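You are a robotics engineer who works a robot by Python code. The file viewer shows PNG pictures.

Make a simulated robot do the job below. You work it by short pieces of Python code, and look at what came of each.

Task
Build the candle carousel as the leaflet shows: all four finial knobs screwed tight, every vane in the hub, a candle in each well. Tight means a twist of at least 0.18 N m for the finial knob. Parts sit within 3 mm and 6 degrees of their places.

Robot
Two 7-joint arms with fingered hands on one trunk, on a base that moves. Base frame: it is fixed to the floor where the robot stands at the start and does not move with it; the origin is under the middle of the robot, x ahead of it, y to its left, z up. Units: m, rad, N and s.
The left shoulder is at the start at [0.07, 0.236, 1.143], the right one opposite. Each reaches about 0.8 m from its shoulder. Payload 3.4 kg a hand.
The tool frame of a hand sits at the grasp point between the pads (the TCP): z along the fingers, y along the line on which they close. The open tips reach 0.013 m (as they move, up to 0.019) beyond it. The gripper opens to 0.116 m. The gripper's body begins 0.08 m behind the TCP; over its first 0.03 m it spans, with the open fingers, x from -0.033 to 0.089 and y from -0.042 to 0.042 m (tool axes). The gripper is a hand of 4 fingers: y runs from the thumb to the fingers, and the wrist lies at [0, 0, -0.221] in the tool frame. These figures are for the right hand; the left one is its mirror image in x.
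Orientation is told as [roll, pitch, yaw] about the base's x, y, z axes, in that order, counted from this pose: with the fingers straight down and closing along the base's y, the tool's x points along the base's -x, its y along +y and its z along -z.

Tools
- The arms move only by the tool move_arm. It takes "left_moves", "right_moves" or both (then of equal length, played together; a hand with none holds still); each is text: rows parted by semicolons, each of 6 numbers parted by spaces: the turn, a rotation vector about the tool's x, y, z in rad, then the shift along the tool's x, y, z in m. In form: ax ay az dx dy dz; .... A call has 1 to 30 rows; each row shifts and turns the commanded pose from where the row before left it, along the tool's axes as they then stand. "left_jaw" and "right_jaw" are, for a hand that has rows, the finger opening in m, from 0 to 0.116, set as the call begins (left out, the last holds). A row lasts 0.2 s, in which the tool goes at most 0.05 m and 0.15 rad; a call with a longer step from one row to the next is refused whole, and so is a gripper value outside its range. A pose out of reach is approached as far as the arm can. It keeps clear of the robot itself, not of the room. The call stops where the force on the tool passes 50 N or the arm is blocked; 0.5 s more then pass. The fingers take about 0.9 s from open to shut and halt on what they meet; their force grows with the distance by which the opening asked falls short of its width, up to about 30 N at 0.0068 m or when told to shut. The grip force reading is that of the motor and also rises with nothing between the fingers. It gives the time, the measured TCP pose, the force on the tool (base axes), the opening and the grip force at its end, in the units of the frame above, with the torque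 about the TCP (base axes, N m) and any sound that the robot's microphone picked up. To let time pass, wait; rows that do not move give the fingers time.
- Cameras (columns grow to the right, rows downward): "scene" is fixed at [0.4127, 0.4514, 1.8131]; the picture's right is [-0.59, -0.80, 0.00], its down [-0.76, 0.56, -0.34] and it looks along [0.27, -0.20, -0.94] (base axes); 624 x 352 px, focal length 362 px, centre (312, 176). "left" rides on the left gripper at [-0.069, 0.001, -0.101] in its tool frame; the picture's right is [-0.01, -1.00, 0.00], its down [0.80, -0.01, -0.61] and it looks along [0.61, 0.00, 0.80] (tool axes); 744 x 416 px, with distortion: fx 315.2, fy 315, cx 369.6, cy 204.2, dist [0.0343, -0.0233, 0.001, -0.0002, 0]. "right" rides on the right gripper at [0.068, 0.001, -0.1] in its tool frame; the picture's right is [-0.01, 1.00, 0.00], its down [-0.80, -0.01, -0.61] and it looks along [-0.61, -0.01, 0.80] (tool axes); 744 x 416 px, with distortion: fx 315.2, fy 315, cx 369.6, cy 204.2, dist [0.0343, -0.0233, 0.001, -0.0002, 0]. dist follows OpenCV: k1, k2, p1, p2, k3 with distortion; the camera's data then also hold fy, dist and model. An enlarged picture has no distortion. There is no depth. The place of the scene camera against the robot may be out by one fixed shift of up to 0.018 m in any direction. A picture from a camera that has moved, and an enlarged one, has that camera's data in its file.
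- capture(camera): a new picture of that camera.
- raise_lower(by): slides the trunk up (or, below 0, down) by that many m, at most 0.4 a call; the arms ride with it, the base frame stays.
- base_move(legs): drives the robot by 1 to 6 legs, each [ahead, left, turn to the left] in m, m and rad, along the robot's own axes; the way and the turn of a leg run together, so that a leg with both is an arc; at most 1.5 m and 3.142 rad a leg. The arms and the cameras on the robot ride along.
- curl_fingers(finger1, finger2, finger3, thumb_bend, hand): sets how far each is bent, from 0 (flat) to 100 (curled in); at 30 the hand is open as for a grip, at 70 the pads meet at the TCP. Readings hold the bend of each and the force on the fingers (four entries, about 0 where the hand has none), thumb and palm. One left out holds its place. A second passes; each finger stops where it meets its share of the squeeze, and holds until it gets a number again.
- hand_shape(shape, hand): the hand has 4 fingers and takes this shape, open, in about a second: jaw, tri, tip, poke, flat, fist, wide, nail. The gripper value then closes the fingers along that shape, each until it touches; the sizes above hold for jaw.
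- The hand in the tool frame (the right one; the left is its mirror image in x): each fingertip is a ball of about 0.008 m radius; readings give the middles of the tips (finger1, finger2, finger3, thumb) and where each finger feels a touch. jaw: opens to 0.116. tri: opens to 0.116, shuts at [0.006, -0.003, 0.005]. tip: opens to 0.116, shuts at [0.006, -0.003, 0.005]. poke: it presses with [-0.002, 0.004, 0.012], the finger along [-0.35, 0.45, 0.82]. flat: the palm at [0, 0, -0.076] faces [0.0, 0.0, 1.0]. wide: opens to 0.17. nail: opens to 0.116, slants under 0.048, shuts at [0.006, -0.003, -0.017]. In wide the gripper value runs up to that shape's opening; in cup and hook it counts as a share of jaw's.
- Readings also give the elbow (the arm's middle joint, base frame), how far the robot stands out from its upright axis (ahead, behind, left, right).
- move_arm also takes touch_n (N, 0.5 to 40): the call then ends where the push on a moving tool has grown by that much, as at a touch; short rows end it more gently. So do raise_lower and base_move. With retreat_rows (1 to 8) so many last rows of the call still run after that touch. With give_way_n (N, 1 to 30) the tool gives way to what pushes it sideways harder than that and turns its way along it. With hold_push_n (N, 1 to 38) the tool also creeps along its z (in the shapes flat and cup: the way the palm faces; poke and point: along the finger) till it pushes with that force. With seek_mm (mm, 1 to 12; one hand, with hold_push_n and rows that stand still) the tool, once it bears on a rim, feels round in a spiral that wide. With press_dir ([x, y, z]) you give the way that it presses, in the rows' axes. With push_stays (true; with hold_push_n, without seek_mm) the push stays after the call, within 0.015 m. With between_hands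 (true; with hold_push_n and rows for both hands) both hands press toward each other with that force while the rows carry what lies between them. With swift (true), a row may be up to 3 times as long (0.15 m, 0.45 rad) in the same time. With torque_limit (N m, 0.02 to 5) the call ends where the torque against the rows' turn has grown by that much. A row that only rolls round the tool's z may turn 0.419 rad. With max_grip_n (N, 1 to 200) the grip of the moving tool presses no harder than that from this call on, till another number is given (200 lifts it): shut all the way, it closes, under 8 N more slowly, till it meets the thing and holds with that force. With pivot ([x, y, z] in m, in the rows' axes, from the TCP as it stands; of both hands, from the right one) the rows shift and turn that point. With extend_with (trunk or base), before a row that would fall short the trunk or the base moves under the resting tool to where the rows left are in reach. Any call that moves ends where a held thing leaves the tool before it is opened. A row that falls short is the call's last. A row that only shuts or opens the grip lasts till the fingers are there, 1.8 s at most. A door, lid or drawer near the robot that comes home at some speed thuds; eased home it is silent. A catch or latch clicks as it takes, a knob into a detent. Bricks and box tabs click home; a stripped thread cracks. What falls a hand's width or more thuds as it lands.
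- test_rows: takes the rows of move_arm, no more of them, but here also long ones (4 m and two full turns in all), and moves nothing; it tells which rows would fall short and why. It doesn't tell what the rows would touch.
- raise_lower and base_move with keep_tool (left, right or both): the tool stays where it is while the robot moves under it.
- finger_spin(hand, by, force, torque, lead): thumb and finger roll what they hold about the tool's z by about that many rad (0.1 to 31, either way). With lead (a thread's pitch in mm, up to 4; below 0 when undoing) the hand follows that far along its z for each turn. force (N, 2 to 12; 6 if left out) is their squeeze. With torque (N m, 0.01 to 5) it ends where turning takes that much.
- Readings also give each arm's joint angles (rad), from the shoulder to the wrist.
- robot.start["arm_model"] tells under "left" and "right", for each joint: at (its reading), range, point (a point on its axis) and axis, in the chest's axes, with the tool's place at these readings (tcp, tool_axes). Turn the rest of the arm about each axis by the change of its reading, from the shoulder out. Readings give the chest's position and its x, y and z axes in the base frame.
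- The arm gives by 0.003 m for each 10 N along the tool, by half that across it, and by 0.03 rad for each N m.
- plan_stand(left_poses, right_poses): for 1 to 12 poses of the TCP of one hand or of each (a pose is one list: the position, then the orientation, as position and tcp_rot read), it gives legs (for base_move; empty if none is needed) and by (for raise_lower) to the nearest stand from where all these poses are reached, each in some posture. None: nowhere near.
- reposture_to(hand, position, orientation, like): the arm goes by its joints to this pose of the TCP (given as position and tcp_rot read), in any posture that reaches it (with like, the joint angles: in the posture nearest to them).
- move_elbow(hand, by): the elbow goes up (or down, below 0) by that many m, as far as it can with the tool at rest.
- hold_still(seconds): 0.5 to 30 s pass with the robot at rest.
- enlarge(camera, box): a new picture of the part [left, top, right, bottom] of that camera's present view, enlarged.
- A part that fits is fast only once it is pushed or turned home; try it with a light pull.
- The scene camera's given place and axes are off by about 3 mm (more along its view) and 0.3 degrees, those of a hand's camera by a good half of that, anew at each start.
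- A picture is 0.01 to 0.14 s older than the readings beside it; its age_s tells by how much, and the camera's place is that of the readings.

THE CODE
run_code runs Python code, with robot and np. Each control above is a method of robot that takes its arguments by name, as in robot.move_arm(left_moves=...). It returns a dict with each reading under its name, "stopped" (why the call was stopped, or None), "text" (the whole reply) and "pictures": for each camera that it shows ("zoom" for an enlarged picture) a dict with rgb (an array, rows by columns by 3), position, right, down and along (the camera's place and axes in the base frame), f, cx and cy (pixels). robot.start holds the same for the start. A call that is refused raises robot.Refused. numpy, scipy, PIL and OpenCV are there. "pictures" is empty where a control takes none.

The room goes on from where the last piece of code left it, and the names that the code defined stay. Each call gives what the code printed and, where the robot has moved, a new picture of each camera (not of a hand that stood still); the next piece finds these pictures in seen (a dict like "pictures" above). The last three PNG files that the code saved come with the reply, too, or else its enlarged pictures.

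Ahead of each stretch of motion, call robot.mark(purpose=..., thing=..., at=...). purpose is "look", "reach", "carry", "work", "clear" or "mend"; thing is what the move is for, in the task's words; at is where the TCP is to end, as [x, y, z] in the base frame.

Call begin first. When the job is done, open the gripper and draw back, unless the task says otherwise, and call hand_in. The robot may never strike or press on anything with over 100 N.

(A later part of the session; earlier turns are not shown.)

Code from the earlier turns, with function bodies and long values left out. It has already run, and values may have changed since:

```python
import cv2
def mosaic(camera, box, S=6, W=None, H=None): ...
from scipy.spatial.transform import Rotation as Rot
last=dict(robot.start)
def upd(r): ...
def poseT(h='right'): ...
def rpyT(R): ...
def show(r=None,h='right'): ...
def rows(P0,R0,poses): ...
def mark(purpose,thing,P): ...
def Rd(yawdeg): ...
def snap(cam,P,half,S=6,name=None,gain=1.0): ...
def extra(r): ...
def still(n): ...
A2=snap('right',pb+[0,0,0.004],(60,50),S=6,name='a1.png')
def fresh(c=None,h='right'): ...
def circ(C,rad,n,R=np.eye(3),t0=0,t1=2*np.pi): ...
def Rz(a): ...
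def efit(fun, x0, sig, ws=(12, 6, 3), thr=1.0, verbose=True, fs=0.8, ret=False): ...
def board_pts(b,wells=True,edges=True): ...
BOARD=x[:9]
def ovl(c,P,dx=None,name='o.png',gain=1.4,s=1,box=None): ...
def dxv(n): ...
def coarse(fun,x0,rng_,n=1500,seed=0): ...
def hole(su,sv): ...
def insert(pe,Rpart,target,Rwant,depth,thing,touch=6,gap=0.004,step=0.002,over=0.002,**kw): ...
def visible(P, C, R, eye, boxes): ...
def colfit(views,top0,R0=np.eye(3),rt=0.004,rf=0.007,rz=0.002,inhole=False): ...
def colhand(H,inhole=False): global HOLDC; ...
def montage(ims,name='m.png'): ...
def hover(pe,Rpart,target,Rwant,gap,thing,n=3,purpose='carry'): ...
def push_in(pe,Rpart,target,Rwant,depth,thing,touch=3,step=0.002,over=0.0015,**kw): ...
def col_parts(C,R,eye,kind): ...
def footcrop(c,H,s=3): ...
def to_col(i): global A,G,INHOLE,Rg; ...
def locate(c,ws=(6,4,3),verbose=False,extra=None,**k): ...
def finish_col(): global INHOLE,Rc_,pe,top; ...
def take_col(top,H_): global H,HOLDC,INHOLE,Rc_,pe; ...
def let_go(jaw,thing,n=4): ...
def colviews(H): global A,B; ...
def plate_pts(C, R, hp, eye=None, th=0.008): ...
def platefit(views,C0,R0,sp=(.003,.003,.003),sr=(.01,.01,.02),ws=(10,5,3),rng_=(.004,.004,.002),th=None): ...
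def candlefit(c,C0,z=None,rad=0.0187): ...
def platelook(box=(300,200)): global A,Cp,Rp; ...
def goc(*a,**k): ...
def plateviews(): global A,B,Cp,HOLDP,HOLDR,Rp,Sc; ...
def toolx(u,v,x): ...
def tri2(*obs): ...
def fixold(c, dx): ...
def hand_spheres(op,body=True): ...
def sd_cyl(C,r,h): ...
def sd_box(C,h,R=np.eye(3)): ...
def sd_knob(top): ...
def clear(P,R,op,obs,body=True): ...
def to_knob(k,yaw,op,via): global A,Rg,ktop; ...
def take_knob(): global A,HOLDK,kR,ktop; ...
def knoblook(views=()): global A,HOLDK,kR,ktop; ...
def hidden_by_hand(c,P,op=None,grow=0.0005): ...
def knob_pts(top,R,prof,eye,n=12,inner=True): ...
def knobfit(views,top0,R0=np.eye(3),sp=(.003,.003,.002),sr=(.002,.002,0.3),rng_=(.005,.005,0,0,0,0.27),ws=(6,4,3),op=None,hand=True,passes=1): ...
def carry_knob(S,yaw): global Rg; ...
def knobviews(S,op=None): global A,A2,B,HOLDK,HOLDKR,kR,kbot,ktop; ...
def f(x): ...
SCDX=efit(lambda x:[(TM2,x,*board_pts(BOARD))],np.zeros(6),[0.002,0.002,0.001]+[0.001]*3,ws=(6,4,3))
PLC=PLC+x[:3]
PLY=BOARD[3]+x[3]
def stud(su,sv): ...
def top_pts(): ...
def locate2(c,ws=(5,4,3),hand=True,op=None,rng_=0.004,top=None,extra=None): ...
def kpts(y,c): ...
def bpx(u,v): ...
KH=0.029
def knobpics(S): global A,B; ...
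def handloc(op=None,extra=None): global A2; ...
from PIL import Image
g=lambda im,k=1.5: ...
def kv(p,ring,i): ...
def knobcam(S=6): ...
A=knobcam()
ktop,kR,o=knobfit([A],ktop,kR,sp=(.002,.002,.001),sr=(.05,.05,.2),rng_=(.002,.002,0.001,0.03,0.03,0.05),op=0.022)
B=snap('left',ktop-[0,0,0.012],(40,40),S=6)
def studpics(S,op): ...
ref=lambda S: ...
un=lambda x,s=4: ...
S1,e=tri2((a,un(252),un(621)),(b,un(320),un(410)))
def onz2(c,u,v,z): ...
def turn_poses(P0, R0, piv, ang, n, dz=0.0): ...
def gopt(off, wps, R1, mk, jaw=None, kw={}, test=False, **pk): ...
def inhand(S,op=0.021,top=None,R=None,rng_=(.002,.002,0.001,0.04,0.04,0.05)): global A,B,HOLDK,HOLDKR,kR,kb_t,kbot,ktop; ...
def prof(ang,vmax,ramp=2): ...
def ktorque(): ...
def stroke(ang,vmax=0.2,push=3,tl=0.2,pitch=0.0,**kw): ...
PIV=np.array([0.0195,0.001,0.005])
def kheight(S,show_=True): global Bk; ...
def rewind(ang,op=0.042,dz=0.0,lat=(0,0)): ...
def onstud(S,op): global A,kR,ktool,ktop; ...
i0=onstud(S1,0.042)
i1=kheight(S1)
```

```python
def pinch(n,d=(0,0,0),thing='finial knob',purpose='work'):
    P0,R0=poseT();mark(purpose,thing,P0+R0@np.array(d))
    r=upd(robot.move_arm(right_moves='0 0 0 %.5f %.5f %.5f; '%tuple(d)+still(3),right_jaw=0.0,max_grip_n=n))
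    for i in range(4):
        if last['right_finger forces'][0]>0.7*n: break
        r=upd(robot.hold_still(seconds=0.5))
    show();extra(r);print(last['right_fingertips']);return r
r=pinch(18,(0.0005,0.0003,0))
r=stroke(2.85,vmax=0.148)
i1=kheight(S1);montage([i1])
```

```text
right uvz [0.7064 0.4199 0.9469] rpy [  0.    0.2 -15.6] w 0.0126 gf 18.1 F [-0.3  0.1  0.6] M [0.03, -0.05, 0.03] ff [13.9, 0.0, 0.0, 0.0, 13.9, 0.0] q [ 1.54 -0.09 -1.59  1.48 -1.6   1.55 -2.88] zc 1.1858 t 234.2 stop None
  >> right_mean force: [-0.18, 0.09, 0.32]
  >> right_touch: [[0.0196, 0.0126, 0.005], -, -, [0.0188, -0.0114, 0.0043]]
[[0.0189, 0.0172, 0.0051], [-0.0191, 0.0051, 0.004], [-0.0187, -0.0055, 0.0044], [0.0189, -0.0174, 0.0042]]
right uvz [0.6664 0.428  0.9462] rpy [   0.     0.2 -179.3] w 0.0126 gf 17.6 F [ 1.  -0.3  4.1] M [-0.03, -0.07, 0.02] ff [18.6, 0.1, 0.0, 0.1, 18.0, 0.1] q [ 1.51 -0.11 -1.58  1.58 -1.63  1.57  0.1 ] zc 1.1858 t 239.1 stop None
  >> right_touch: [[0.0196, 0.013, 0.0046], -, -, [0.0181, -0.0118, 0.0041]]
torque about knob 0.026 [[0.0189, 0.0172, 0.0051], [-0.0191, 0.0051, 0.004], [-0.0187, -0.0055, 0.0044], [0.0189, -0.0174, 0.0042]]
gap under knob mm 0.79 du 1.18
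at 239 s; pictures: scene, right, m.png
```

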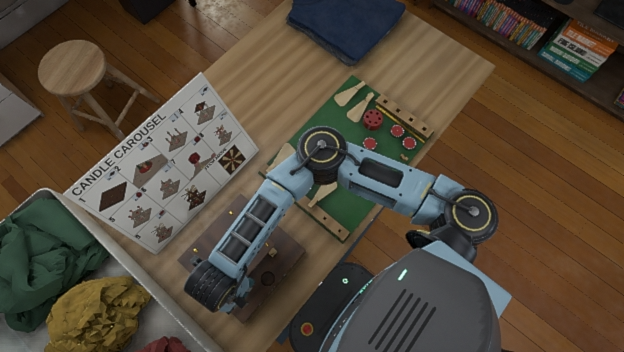

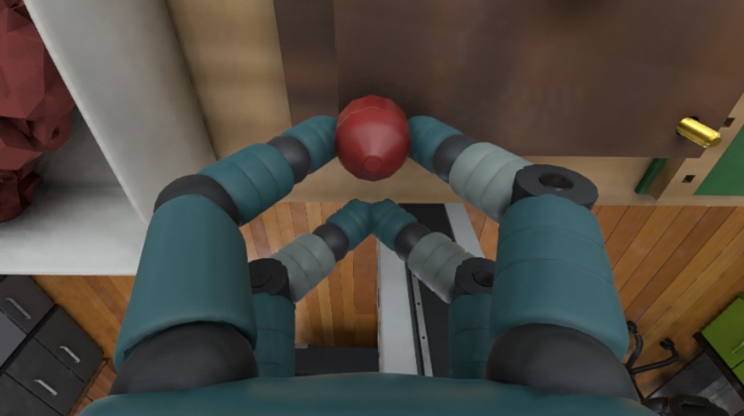

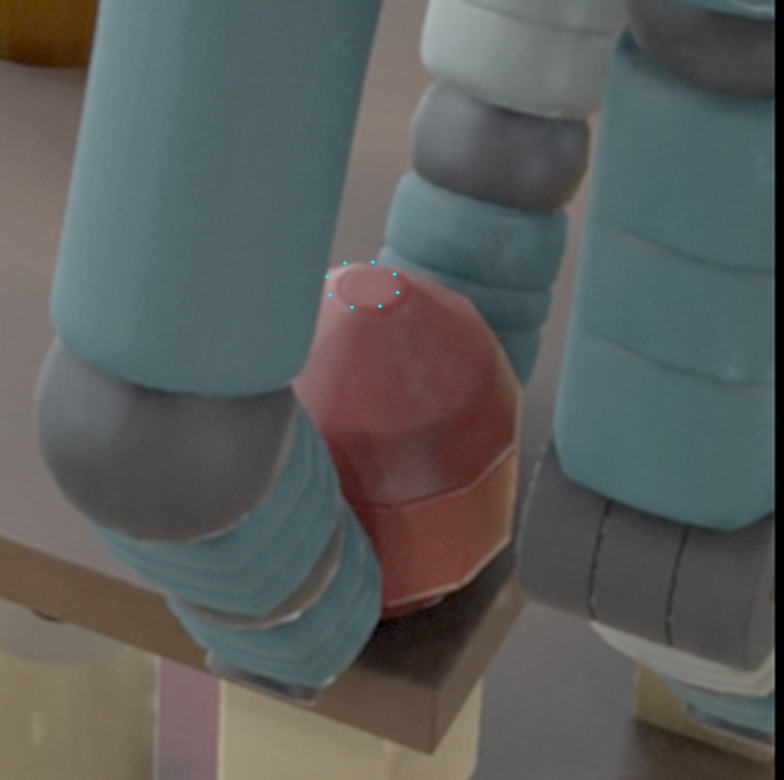

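```python
r=stroke(2.75,vmax=0.148)
if not r['stopped']:
    r=rewind(np.radians(344-rpyT(poseT()[1])[2]),dz=0.0012)
    i0=onstud(S1,0.042);i1=kheight(S1);montage([i0,i1])
```

```text
right uvz [0.705  0.4337 0.9437] rpy [-0.1  0.2 23.3] w 0.0126 gf 18.1 F [0.8 0.5 4.2] M [-0.04, 0.06, 0.02] ff [18.1, 0.0, 0.0, 0.0, 18.3, 0.0] q [ 1.48 -0.14 -1.54  1.41 -1.67  1.6   2.71] zc 1.1859 t 243.8 stop None
  >> right_touch: [[0.0194, 0.0133, 0.0043], -, -, [0.0191, -0.0121, 0.0038]]
torque about knob 0.024 [[0.0189, 0.0172, 0.0051], [-0.0191, 0.0051, 0.004], [-0.0187, -0.0055, 0.0044], [0.0189, -0.0174, 0.0042]]
right uvz [0.7054 0.4202 0.9449] rpy [ -0.2  -0.1 -15.7] w 0.0426 gf 0.1 F [ 0.1  0.5 -0.1] M [0.0, 0.03, -0.01] ff [0.1, 0.0, 0.0, 0.0, 0.2, 0.0] q [ 1.56 -0.1  -1.62  1.48 -1.58  1.52 -2.87] zc 1.1858 t 249.4 stop None
efit n 119 inl 83 med 0.69
efit n 89 inl 49 med 0.82
knob top [0.6873 0.425  0.9598] axis [-0.0001 -0.002   1.    ] yaw -1.5 sd [0.0001 0.     0.0001 0.0018 0.0018]
knob top in tool [ 0.0191  0.0011 -0.0152] gap 0.0006688468854485485 flats vs hand -0.6 [[0.019, 0.0295, 0.005], [-0.0197, 0.0292, 0.0052], [-0.0196, -0.0298, 0.0055], [0.0193, -0.0292, 0.0049]]
gap under knob mm 1.46 du 0.07
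at 250 s; pictures: scene, right, m.png
```

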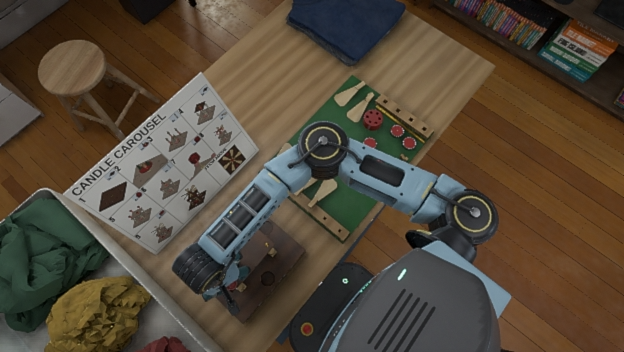

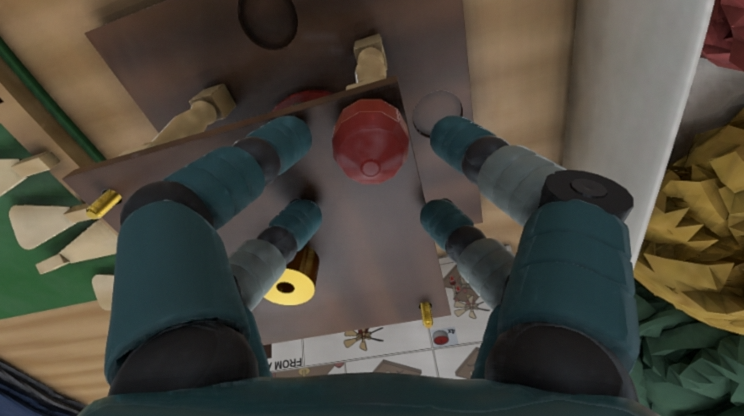

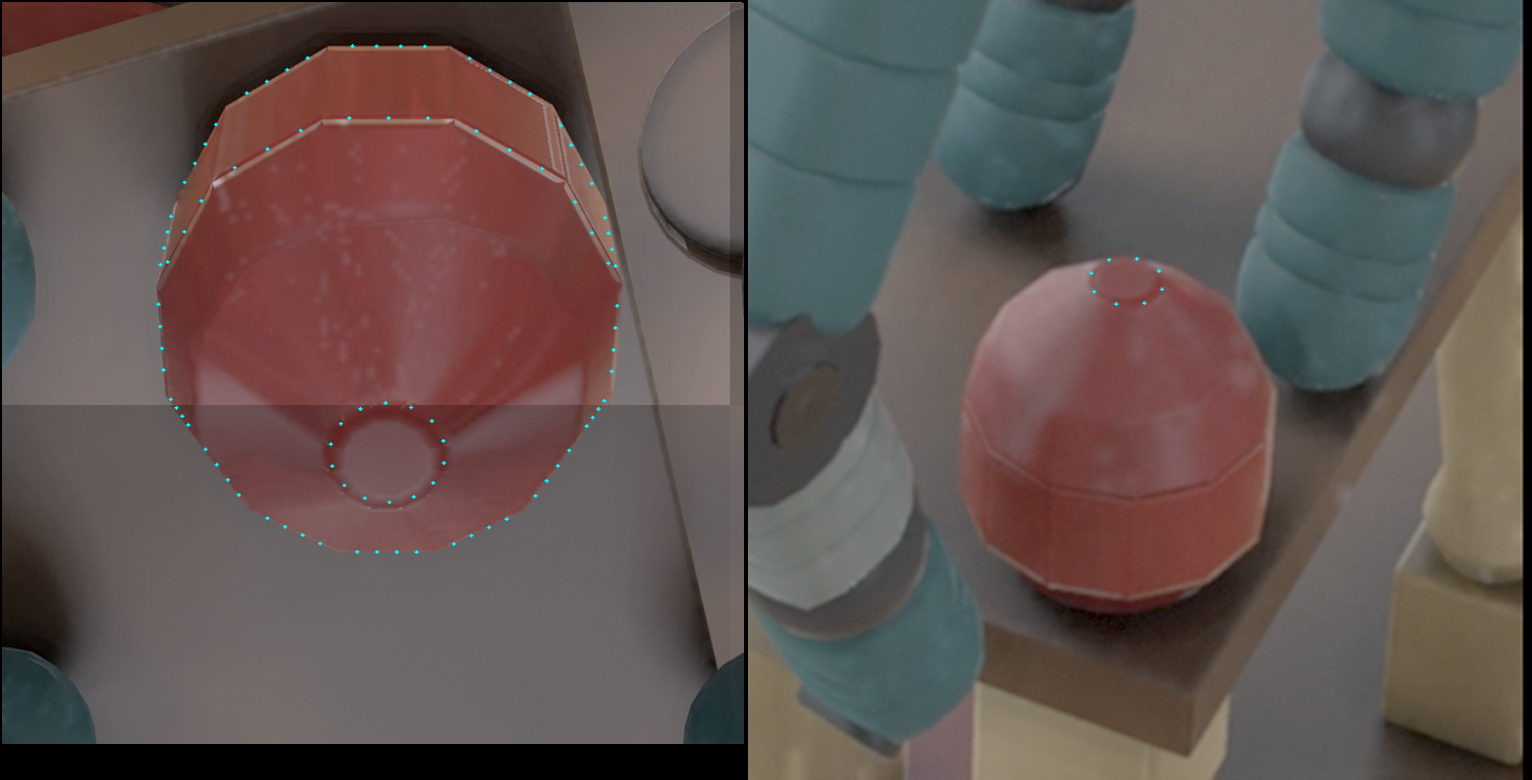

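```python
def replate(op,useR=True,show_=True):
    global B,A2
    B=snap('left',PLC-[0,0,0.06],(150,150),S=4);locate2(B,op=op,top=False,hand=True);V=[B]
    if useR:
        A2=mosaic('right',[40,0,704,380],S=2);A2['kind']='right';fresh(A2);locate2(A2,op=op,top=False);V.append(A2)
    base=[]
    for c in V:
        P,T=top_pts();m=~hidden_by_hand(c,P,op,0.002);base.append((c,P[m],T[m]))
    f=lambda x:[(c,c['dx'],PLC+x[:3]+(P-PLC)@Rz(x[3]).T,T@Rz(x[3]).T) for c,P,T in base]
    x=coarse(f,np.zeros(4),(.003,.003,0,0.02),n=1200);x=efit(f,x,[.003,.003,.0003,.02],ws=(4,3,2))
    C=PLC+x[:3];y=PLY+x[3];print('plate centre',C,'vs board',(C[:2]-BOARD[:2]).round(4),'yaw vs board deg',np.degrees(y-BOARD[3]).round(2),[c['dx'] for c in V])
    if show_: montage([cv2.resize(ovl(c,np.vstack([P,c['_P']]),dx,None),None,fx=700/c['rgb'].shape[0],fy=700/c['rgb'].shape[0],interpolation=cv2.INTER_AREA) for c,dx,P,T in f(x)])
    return C,y
C,y=replate(0.042)
```

```text
efit n 128 inl 87 med 0.46
efit n 49 inl 43 med 0.23
efit n 130 inl 116 med 0.51
plate centre [0.7471 0.3658 0.9302] vs board [0.0005 0.0001] yaw vs board deg -0.03 [array([-0.0009, -0.0002, -0.0002,  0.    , -0.0014, -0.0003]), array([-0.0002, -0.0003,  0.    , -0.0004, -0.    ,  0.0007])]
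at 250 s; pictures: m.png
```

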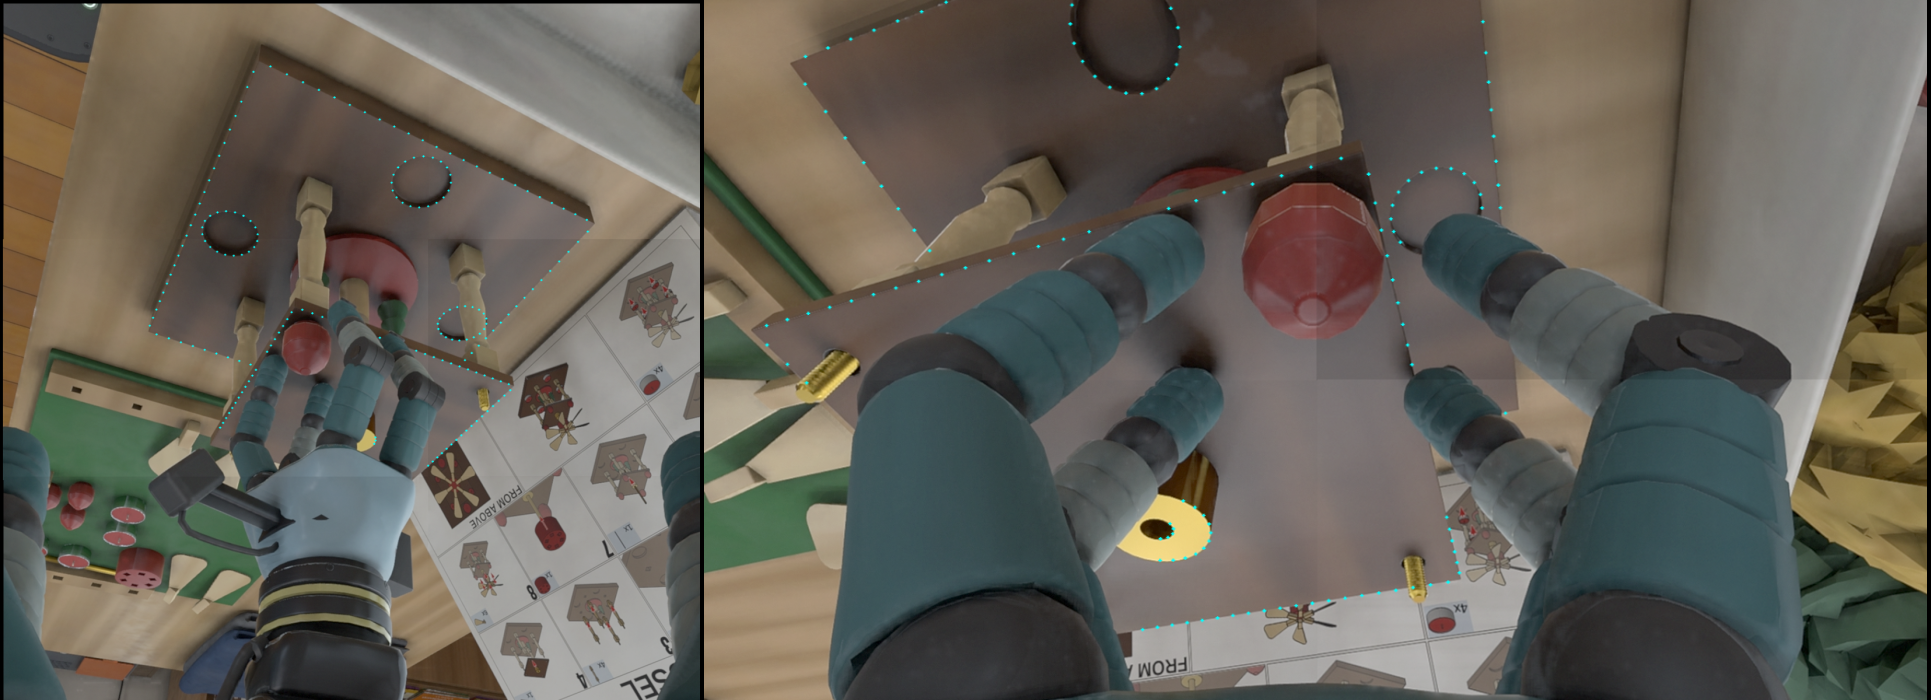

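```python
PLC=np.r_[C[:2],PLC[2]];PLY=y
r=pinch(18,(-0.0003,0.0,-0.003))
r=stroke(4.1,vmax=0.148,tl=0.15,push=2.5)
i1=kheight(S1);montage([i1])
```

```text
right uvz [0.7056 0.4214 0.9462] rpy [ -0.1  -0.2 -15.9] w 0.0133 gf 17.5 F [ 0.7  0.2 -0.3] M [0.01, 0.0, 0.01] ff [16.6, 0.1, 0.0, 0.0, 16.5, 0.1] q [ 1.57 -0.1  -1.62  1.48 -1.58  1.53 -2.86] zc 1.1858 t 252.2 stop None
  >> right_mean force: [-0.17, 0.23, 0.19]
  >> right_touch: [[0.0198, 0.014, 0.0037], -, -, [0.0174, -0.0117, 0.0044]]
[[0.0192, 0.0176, 0.0044], [-0.0191, 0.0052, 0.0044], [-0.0182, -0.0046, 0.0044], [0.0191, -0.0172, 0.0038]]
right uvz [0.6828 0.4455 0.9447] rpy [ -0.3   0.1 109.4] w 0.0138 gf 17.7 F [ 0.4 -0.1  1.2] M [-0.06, 0.0, 0.05] ff [18.2, 0.0, 0.1, 0.0, 18.0, 0.1] q [ 1.56 -0.18 -1.62  1.45 -1.58  1.52  1.29] zc 1.1858 t 258.9 stop None
  >> right_touch: [[0.0189, 0.0127, 0.0039], -, -, [0.0175, -0.0121, 0.0042]]
torque about knob 0.043 [[0.0192, 0.0176, 0.0044], [-0.0191, 0.0052, 0.0044], [-0.0182, -0.0046, 0.0044], [0.0191, -0.0172, 0.0038]]
gap under knob mm -0.94 du 1.23
at 259 s; pictures: scene, right, m.png
```

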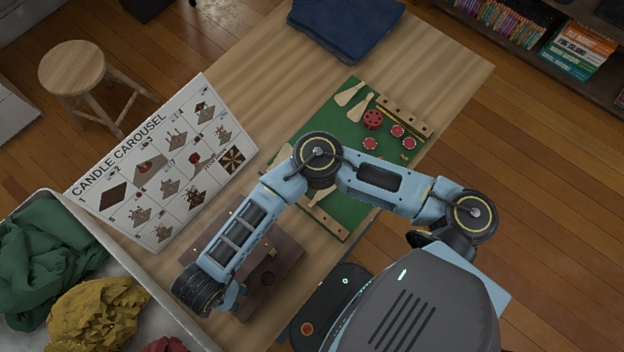

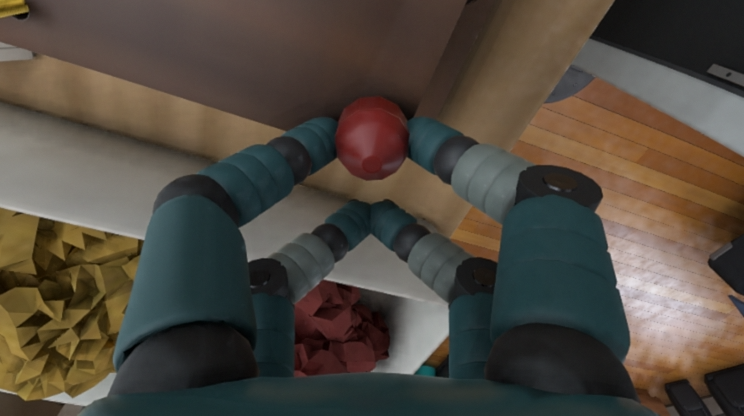

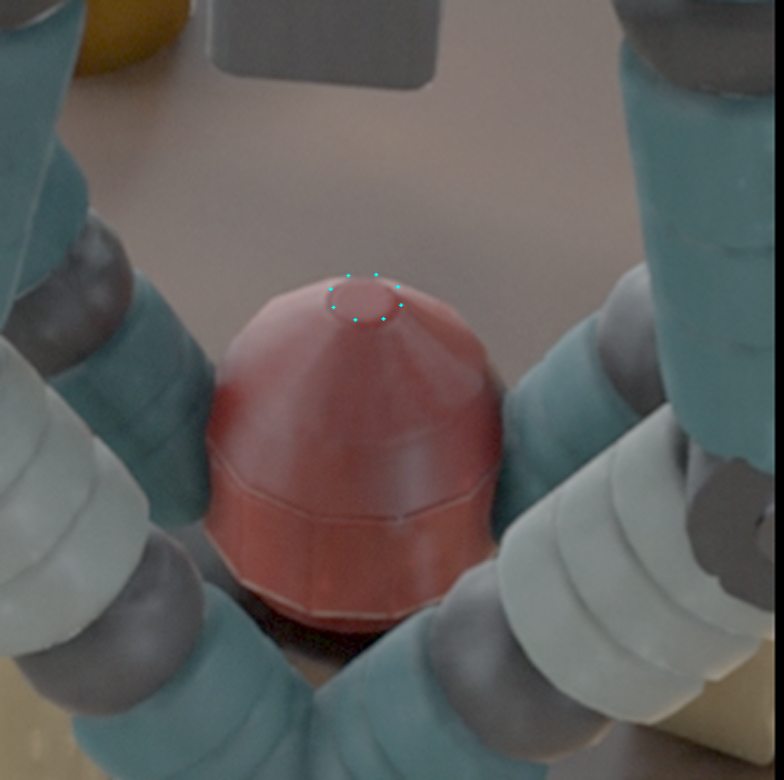

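```python
r=stroke(1.5,vmax=0.148,tl=0.15,push=2.5)
if not r['stopped']:
    C,y=replate(0.021)
```

```text
right uvz [0.7058 0.4332 0.9444] rpy [-0.1 -0.2 23.5] w 0.0138 gf 17.8 F [-0.5 -0.2  1.5] M [-0.04, 0.03, 0.04] ff [17.8, 0.0, 0.0, 0.0, 18.1, 0.1] q [ 1.57 -0.14 -1.62  1.42 -1.57  1.52  2.72] zc 1.1858 t 262.1 stop None
  >> right_touch: [[0.0193, 0.0132, 0.0042], -, -, [0.0185, -0.0127, 0.0036]]
torque about knob 0.039 [[0.0192, 0.0176, 0.0044], [-0.0191, 0.0052, 0.0044], [-0.0182, -0.0046, 0.0044], [0.0191, -0.0172, 0.0038]]
efit n 121 inl 82 med 0.44
efit n 18 inl 14 med 0.21
efit n 89 inl 66 med 0.32
plate centre [0.7457 0.3671 0.9302] vs board [-0.0009  0.0013] yaw vs board deg -0.22 [array([ 0.0008, -0.0004, -0.0015, -0.0013, -0.0002, -0.0006]), array([ 0.0006,  0.0007, -0.0017, -0.    , -0.0004, -0.0002])]
at 262 s; pictures: scene, right, m.png
```

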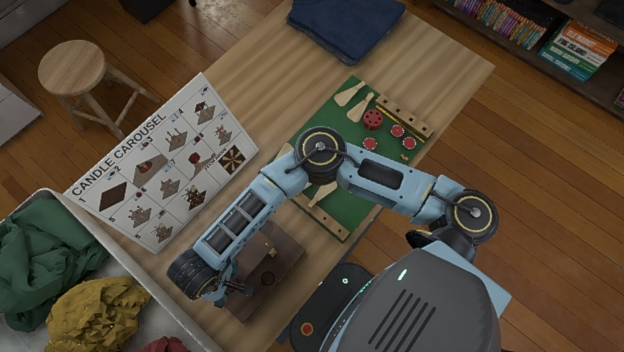

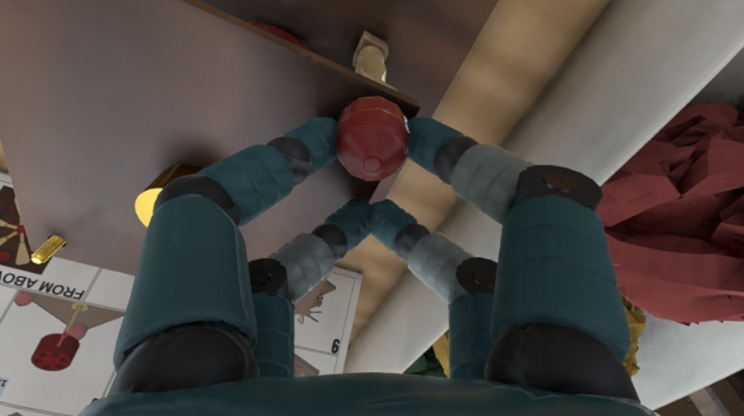

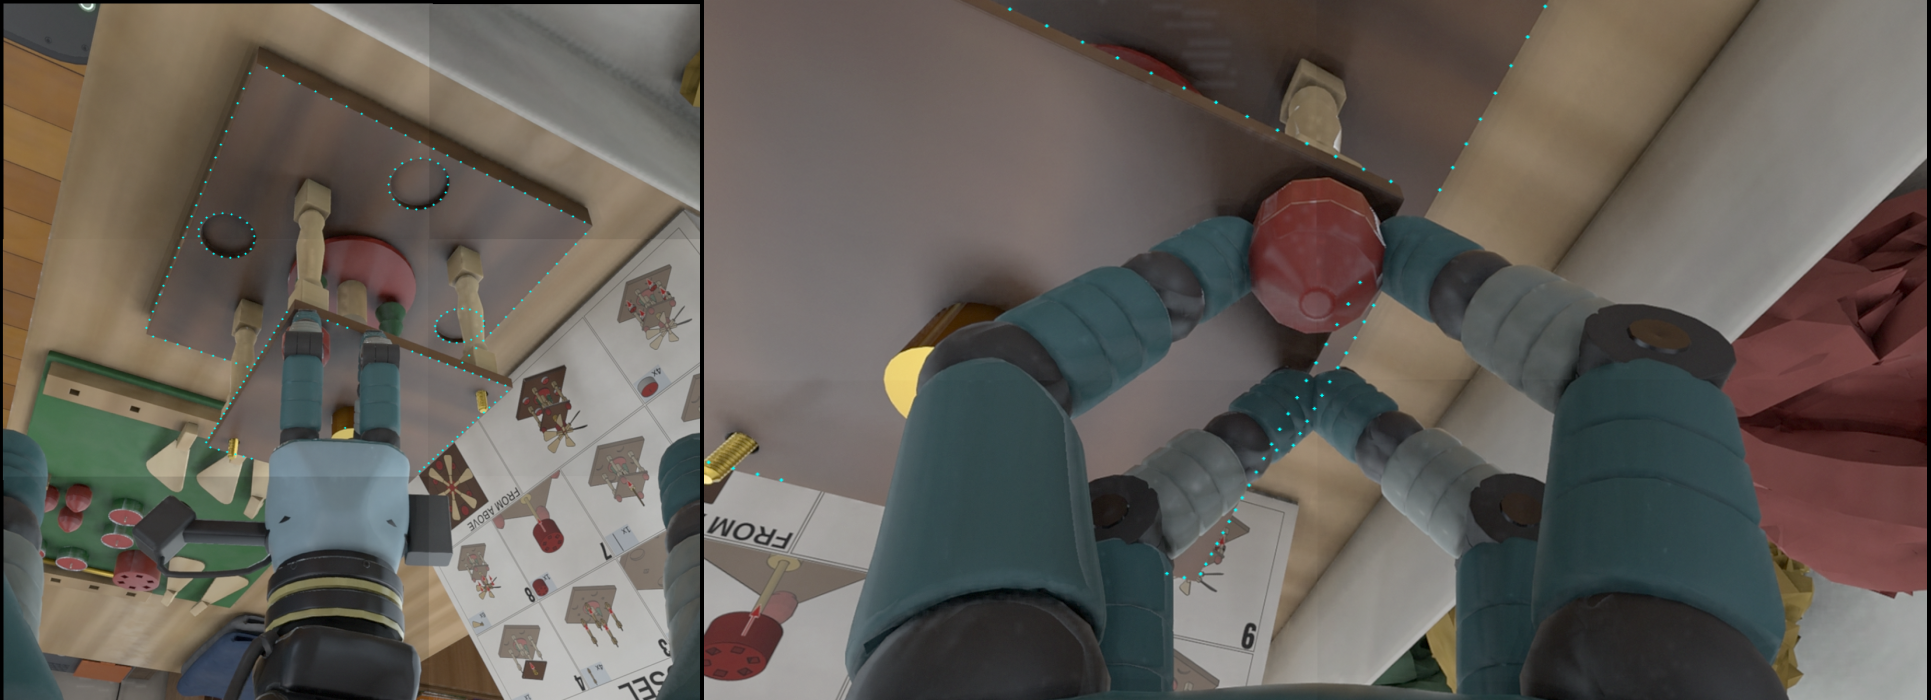

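```python
PLC=np.r_[C[:2],PLC[2]];PLY=y
r=rewind(4.3,dz=0.0015)
i0=onstud(S1,0.042);i1=kheight(S1);montage([i0,i1])
```

```text
right uvz [0.6846 0.4076 0.9477] rpy [ -0.3   0.4 -90.2] w 0.0429 gf 0.1 F [-0.4  0.9  0. ] M [0.02, 0.02, 0.01] ff [0.0, 0.1, 0.1, 0.1, 0.0, 0.1] q [ 1.58 -0.04 -1.63  1.61 -1.56  1.51 -1.5 ] zc 1.1858 t 266.7 stop None
efit n 87 inl 70 med 0.42
efit n 93 inl 64 med 0.38
knob top [0.6855 0.4249 0.9578] axis [-0.0004 -0.0017  1.    ] yaw -16.8 sd [0.     0.     0.0001 0.0017 0.0016]
knob top in tool [ 0.0195  0.0022 -0.0128] gap -0.0013629589999563096 flats vs hand -1.6 [[0.0192, 0.0305, 0.0043], [-0.0198, 0.0291, 0.004], [-0.0188, -0.0293, 0.0042], [0.0192, -0.0286, 0.005]]
gap under knob mm -0.63 du 1.55
at 267 s; pictures: scene, right, m.png
```

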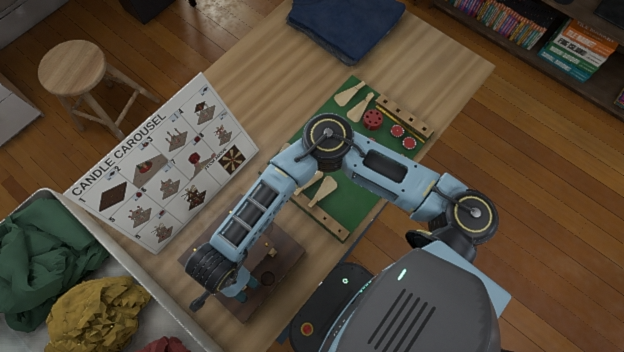

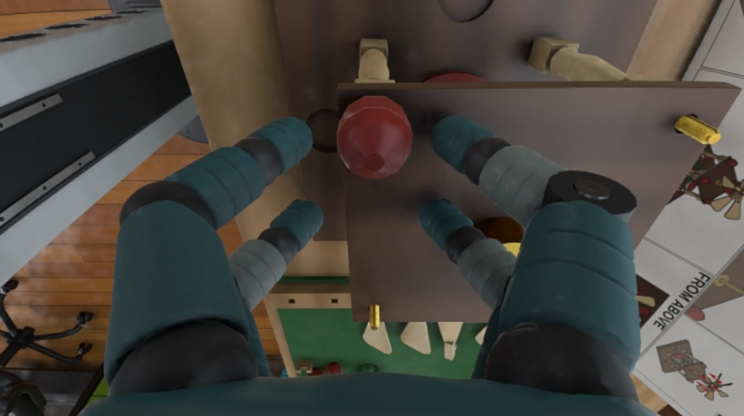

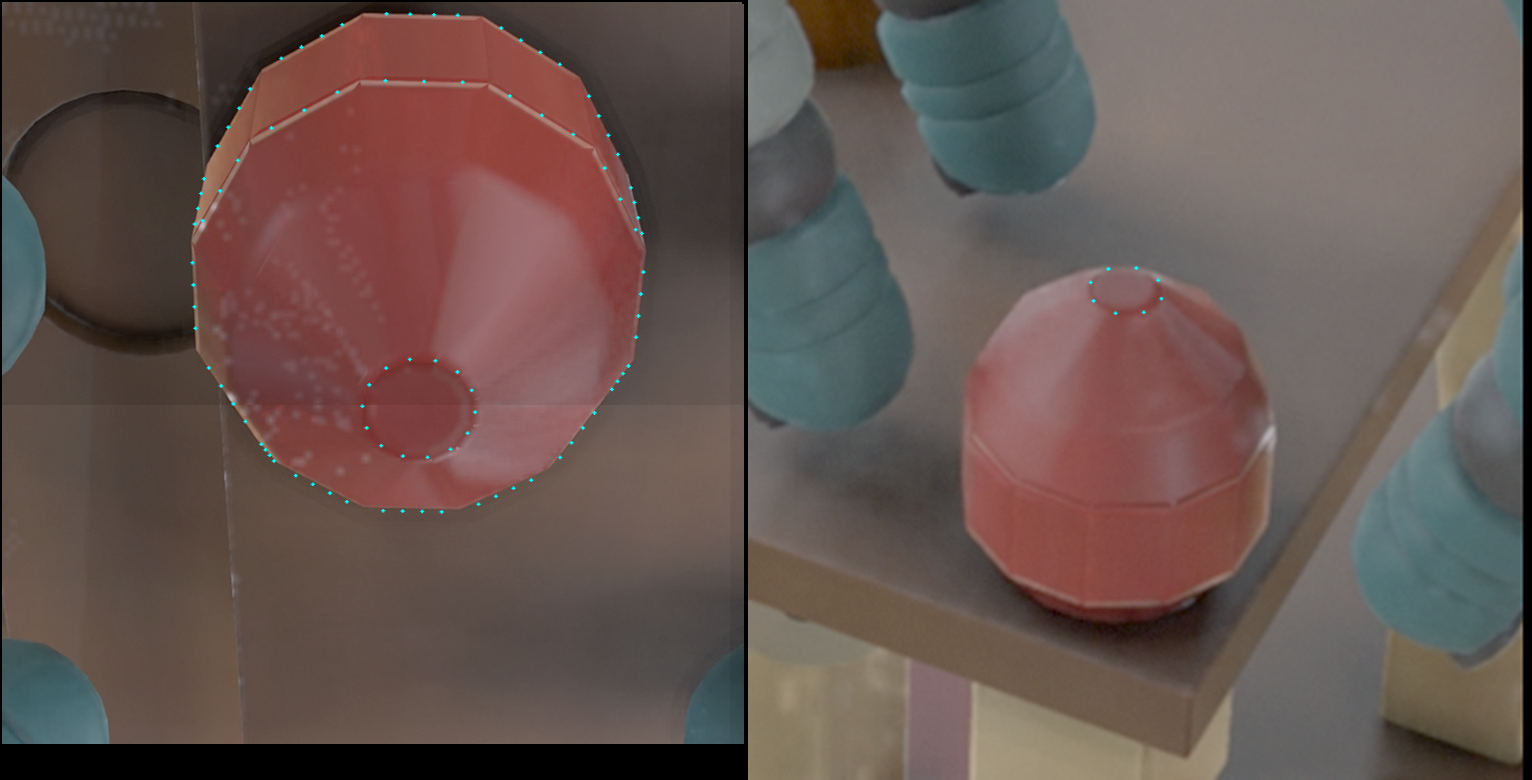

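```python
PLC=np.array([0.7468,0.3660,PLC[2]]);PLY=BOARD[3]
r=pinch(18,(0.0,0.001,-0.0003))
r=stroke(4.1,vmax=0.148,tl=0.15,push=2.5)
i1=kheight(S1);montage([i1])
```

```text
right uvz [0.6861 0.4068 0.9463] rpy [ -0.2   0.3 -90.2] w 0.0147 gf 8.3 F [ 0.5  0.3 -0.5] M [-0.01, -0.03, 0.01] ff [14.7, 0.0, 0.0, 0.0, 14.9, 0.0] q [ 1.58 -0.04 -1.63  1.6  -1.57  1.51 -1.5 ] zc 1.1858 t 269.2 stop None
  >> right_mean force: [-0.09, -0.04, -0.08]
  >> right_touch: [[0.0195, 0.0155, 0.0042], -, -, [0.0198, -0.012, 0.0038]]
[[0.0195, 0.0198, 0.004], [-0.0193, 0.0044, 0.0047], [-0.0191, -0.0044, 0.004], [0.0173, -0.0173, 0.0041]]
right uvz [0.7054 0.4385 0.9492] rpy [ 0.2  0.  34.1] w 0.0001 gf 17.7 F [ 0.8  1.5 -0.3] M [0.04, 0.02, 0.0] ff [0.0, 0.1, 0.0, 0.0, 0.1, 0.1] q [ 1.6  -0.16 -1.64  1.4  -1.53  1.5   2.53] zc 1.1857 t 276.8 stop stopped in row 30 (right hand): the held thing left the tool; the commanded pose is now the measured one
  >> stopped in row 30 (right hand): the held thing left the tool; the commanded pose is now the measured one
torque about knob 0.017 [[0.019, 0.0074, 0.0035], [-0.0193, 0.0044, 0.0046], [-0.0185, -0.0048, 0.0051], [0.0181, -0.0043, 0.0026]]
gap under knob mm -3.13 du -0.56
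at 277 s; pictures: scene, right, m.png
```

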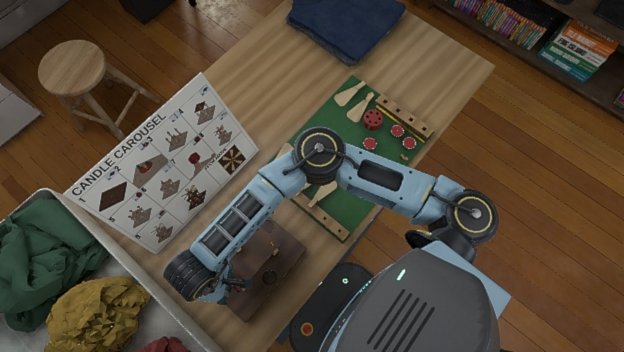

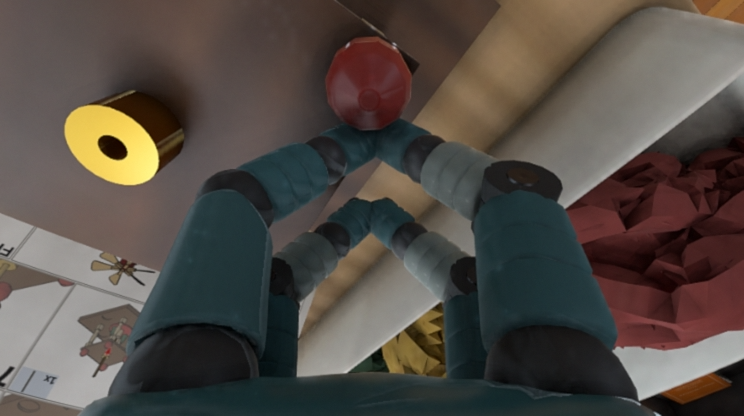

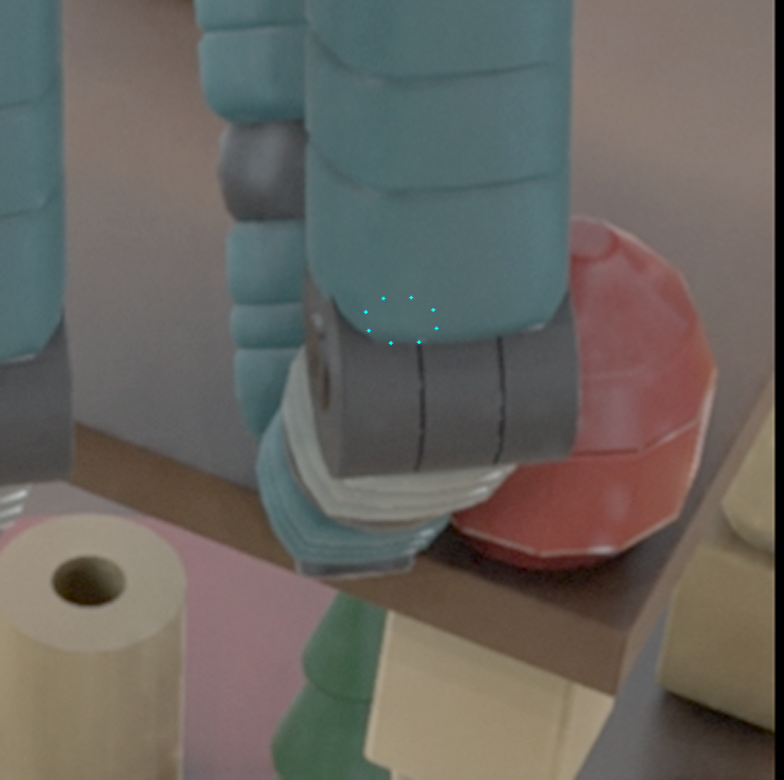

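```python
print(r['text'])
B=snap('left',PLC-[0,0,0.06],(150,150),S=4)
Sx=snap('scene',PLC-[0,0,0.08],(75,75),S=6);Sx['dx']=SCDX.copy()
Pb=np.vstack([board_pts(BOARD)[0][80:],top_pts()[0]])
i0=ovl(B,Pb,None,None,gain=1.7);i1=ovl(Sx,Pb,SCDX,None,gain=1.7)
Image.fromarray(i0[::-1,::-1]).save('a.png');Image.fromarray(i1).save('b.png')
```

```text
clock: 276.8
left_position: [0.4618, 0.7458, 1.1448]
left_tcp_rot: [0.004, 0.292, 2.262]
left_wrist_force: [-0.2, -0.3, 0.1]
left_moment: [-0.02, 0.0, 0.02]
left_grip_width: 0.116
left_grasp_force: 0.1
left_shape: jaw
left_bend: [30.0, 30.0, 30.0, 30.0]
left_finger forces: [0.0, 0.0, 0.0, 0.1, 0.0, 0.1]
left_fingertips: [[-0.0187, 0.067, 0.0051], [0.0188, 0.0665, 0.005], [0.0183, -0.0656, 0.0046], [-0.0184, -0.0657, 0.0048]]
left_joint angles: [1.447, 1.857, -0.785, 2.307, -0.915, 1.765, 1.094]
left_elbow: [0.1596, 0.8606, 1.2158]
right_position: [0.5877, 0.587, 0.9492]
right_tcp_rot: [0.003, 0.0, 0.824]
right_wrist_force: [0.4, 1.6, -0.3]
right_moment: [0.04, 0.02, 0.0]
right_grip_width: 0.0001
right_grasp_force: 17.7
right_shape: tip
right_bend: [71.0, 71.0, 71.0, 71.0]
right_finger forces: [0.0, 0.1, 0.0, 0.0, 0.1, 0.1]
right_fingertips: [[0.019, 0.0074, 0.0035], [-0.0193, 0.0044, 0.0046], [-0.0185, -0.0048, 0.0051], [0.0181, -0.0043, 0.0026]]
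right_joint angles: [1.597, -0.157, -1.639, 1.401, -1.532, 1.499, 2.527]
right_elbow: [0.6206, 0.2785, 1.191]
right joints allow a turn about the tool's z of: [0.524, -5.411]
trunk travel left (down, up): [-0.692, 0.248]
robot x, y, heading: [0.2584, 0.3683, 0.228]
stands out: [0.419, 0.263, 0.577, 0.294]
chest position: [0.2601, 0.3699, 1.1857]
chest axes: [[0.9748, 0.2229, -0.0021], [-0.2229, 0.9748, -0.0023], [0.0015, 0.0027, 1.0]]
stopped in row 30 (right hand): the held thing left the tool; the commanded pose is now the measured one
at 277 s; pictures: a.png, b.png
```

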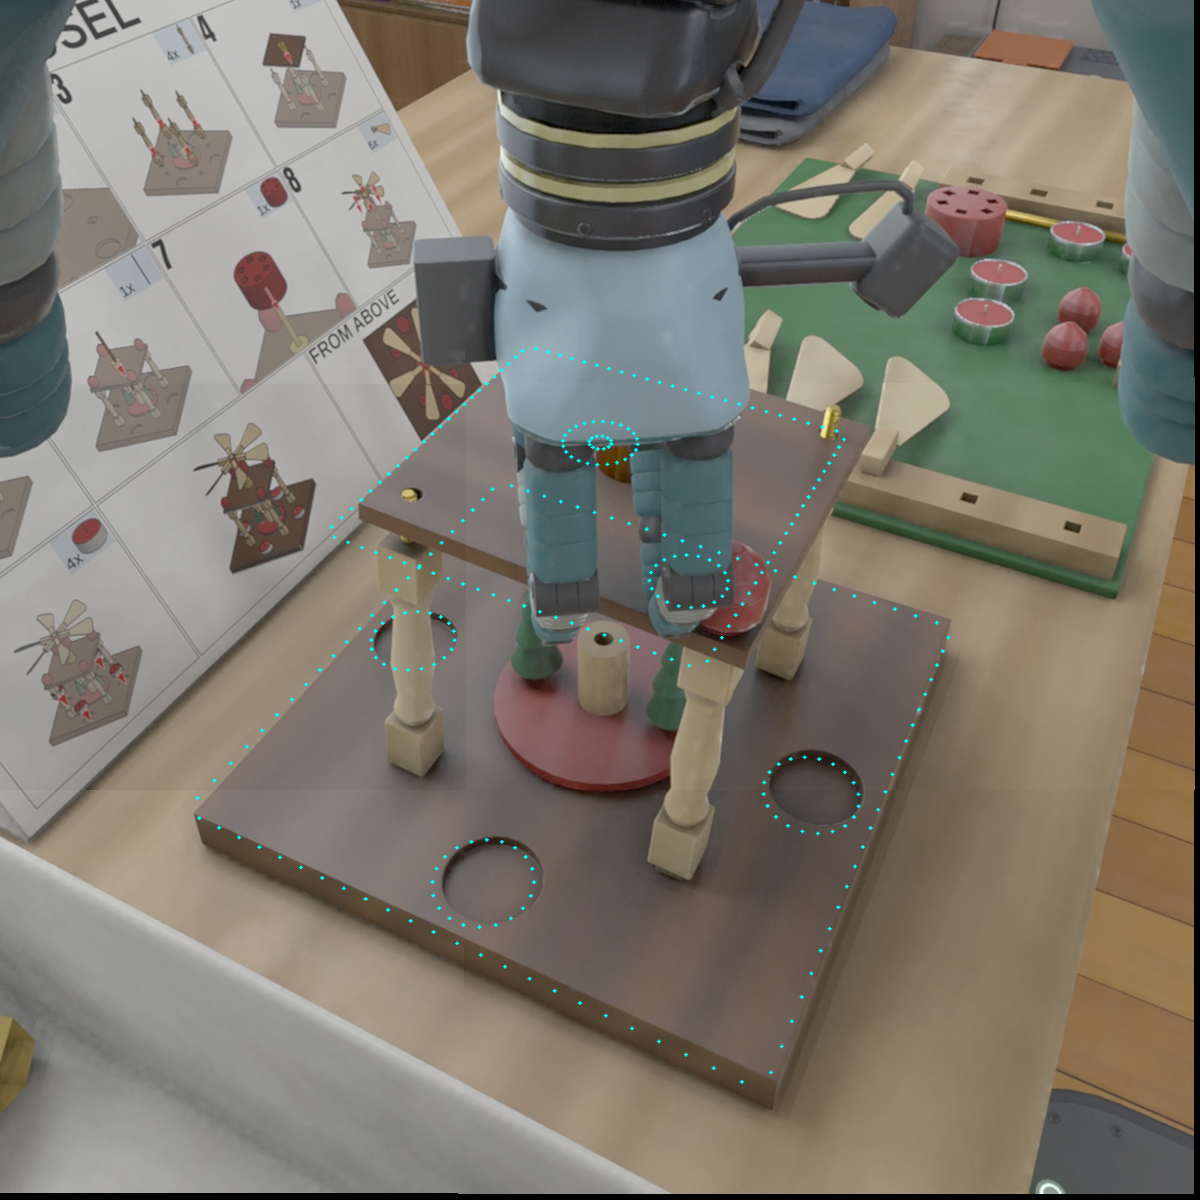

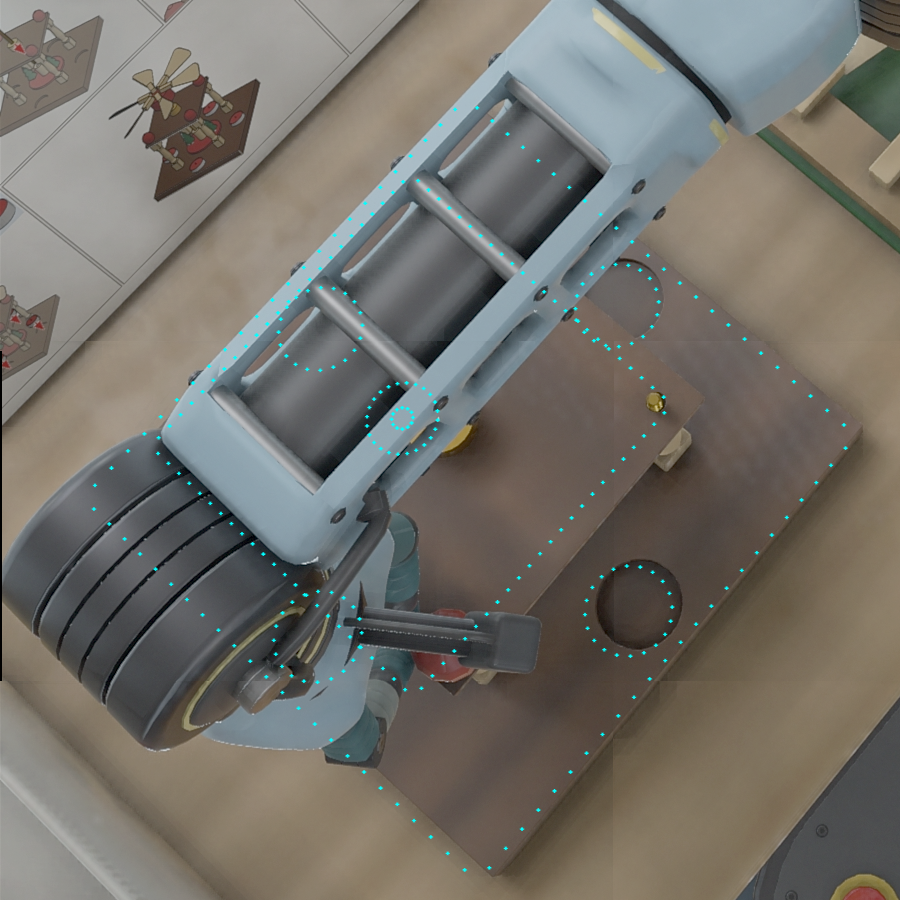

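```python
B=snap('left',PLC-[0,0,0.06],(85,90),S=6)
Image.fromarray(g(B['rgb'],1.9)[::-1,::-1]).resize((1326,1404),Image.LANCZOS).save('a.png')
A2=mosaic('right',[40,0,704,380],S=2);A2['kind']='right'
Image.fromarray(g(A2['rgb'],1.7)).save('b.png')
A=snap('right',S1+[-0.015,-0.005,0],(60,70),S=6)
Image.fromarray(g(A['rgb'],1.9)).save('c.png')
```

```text
at 277 s; pictures: a.png, b.png, c.png
```

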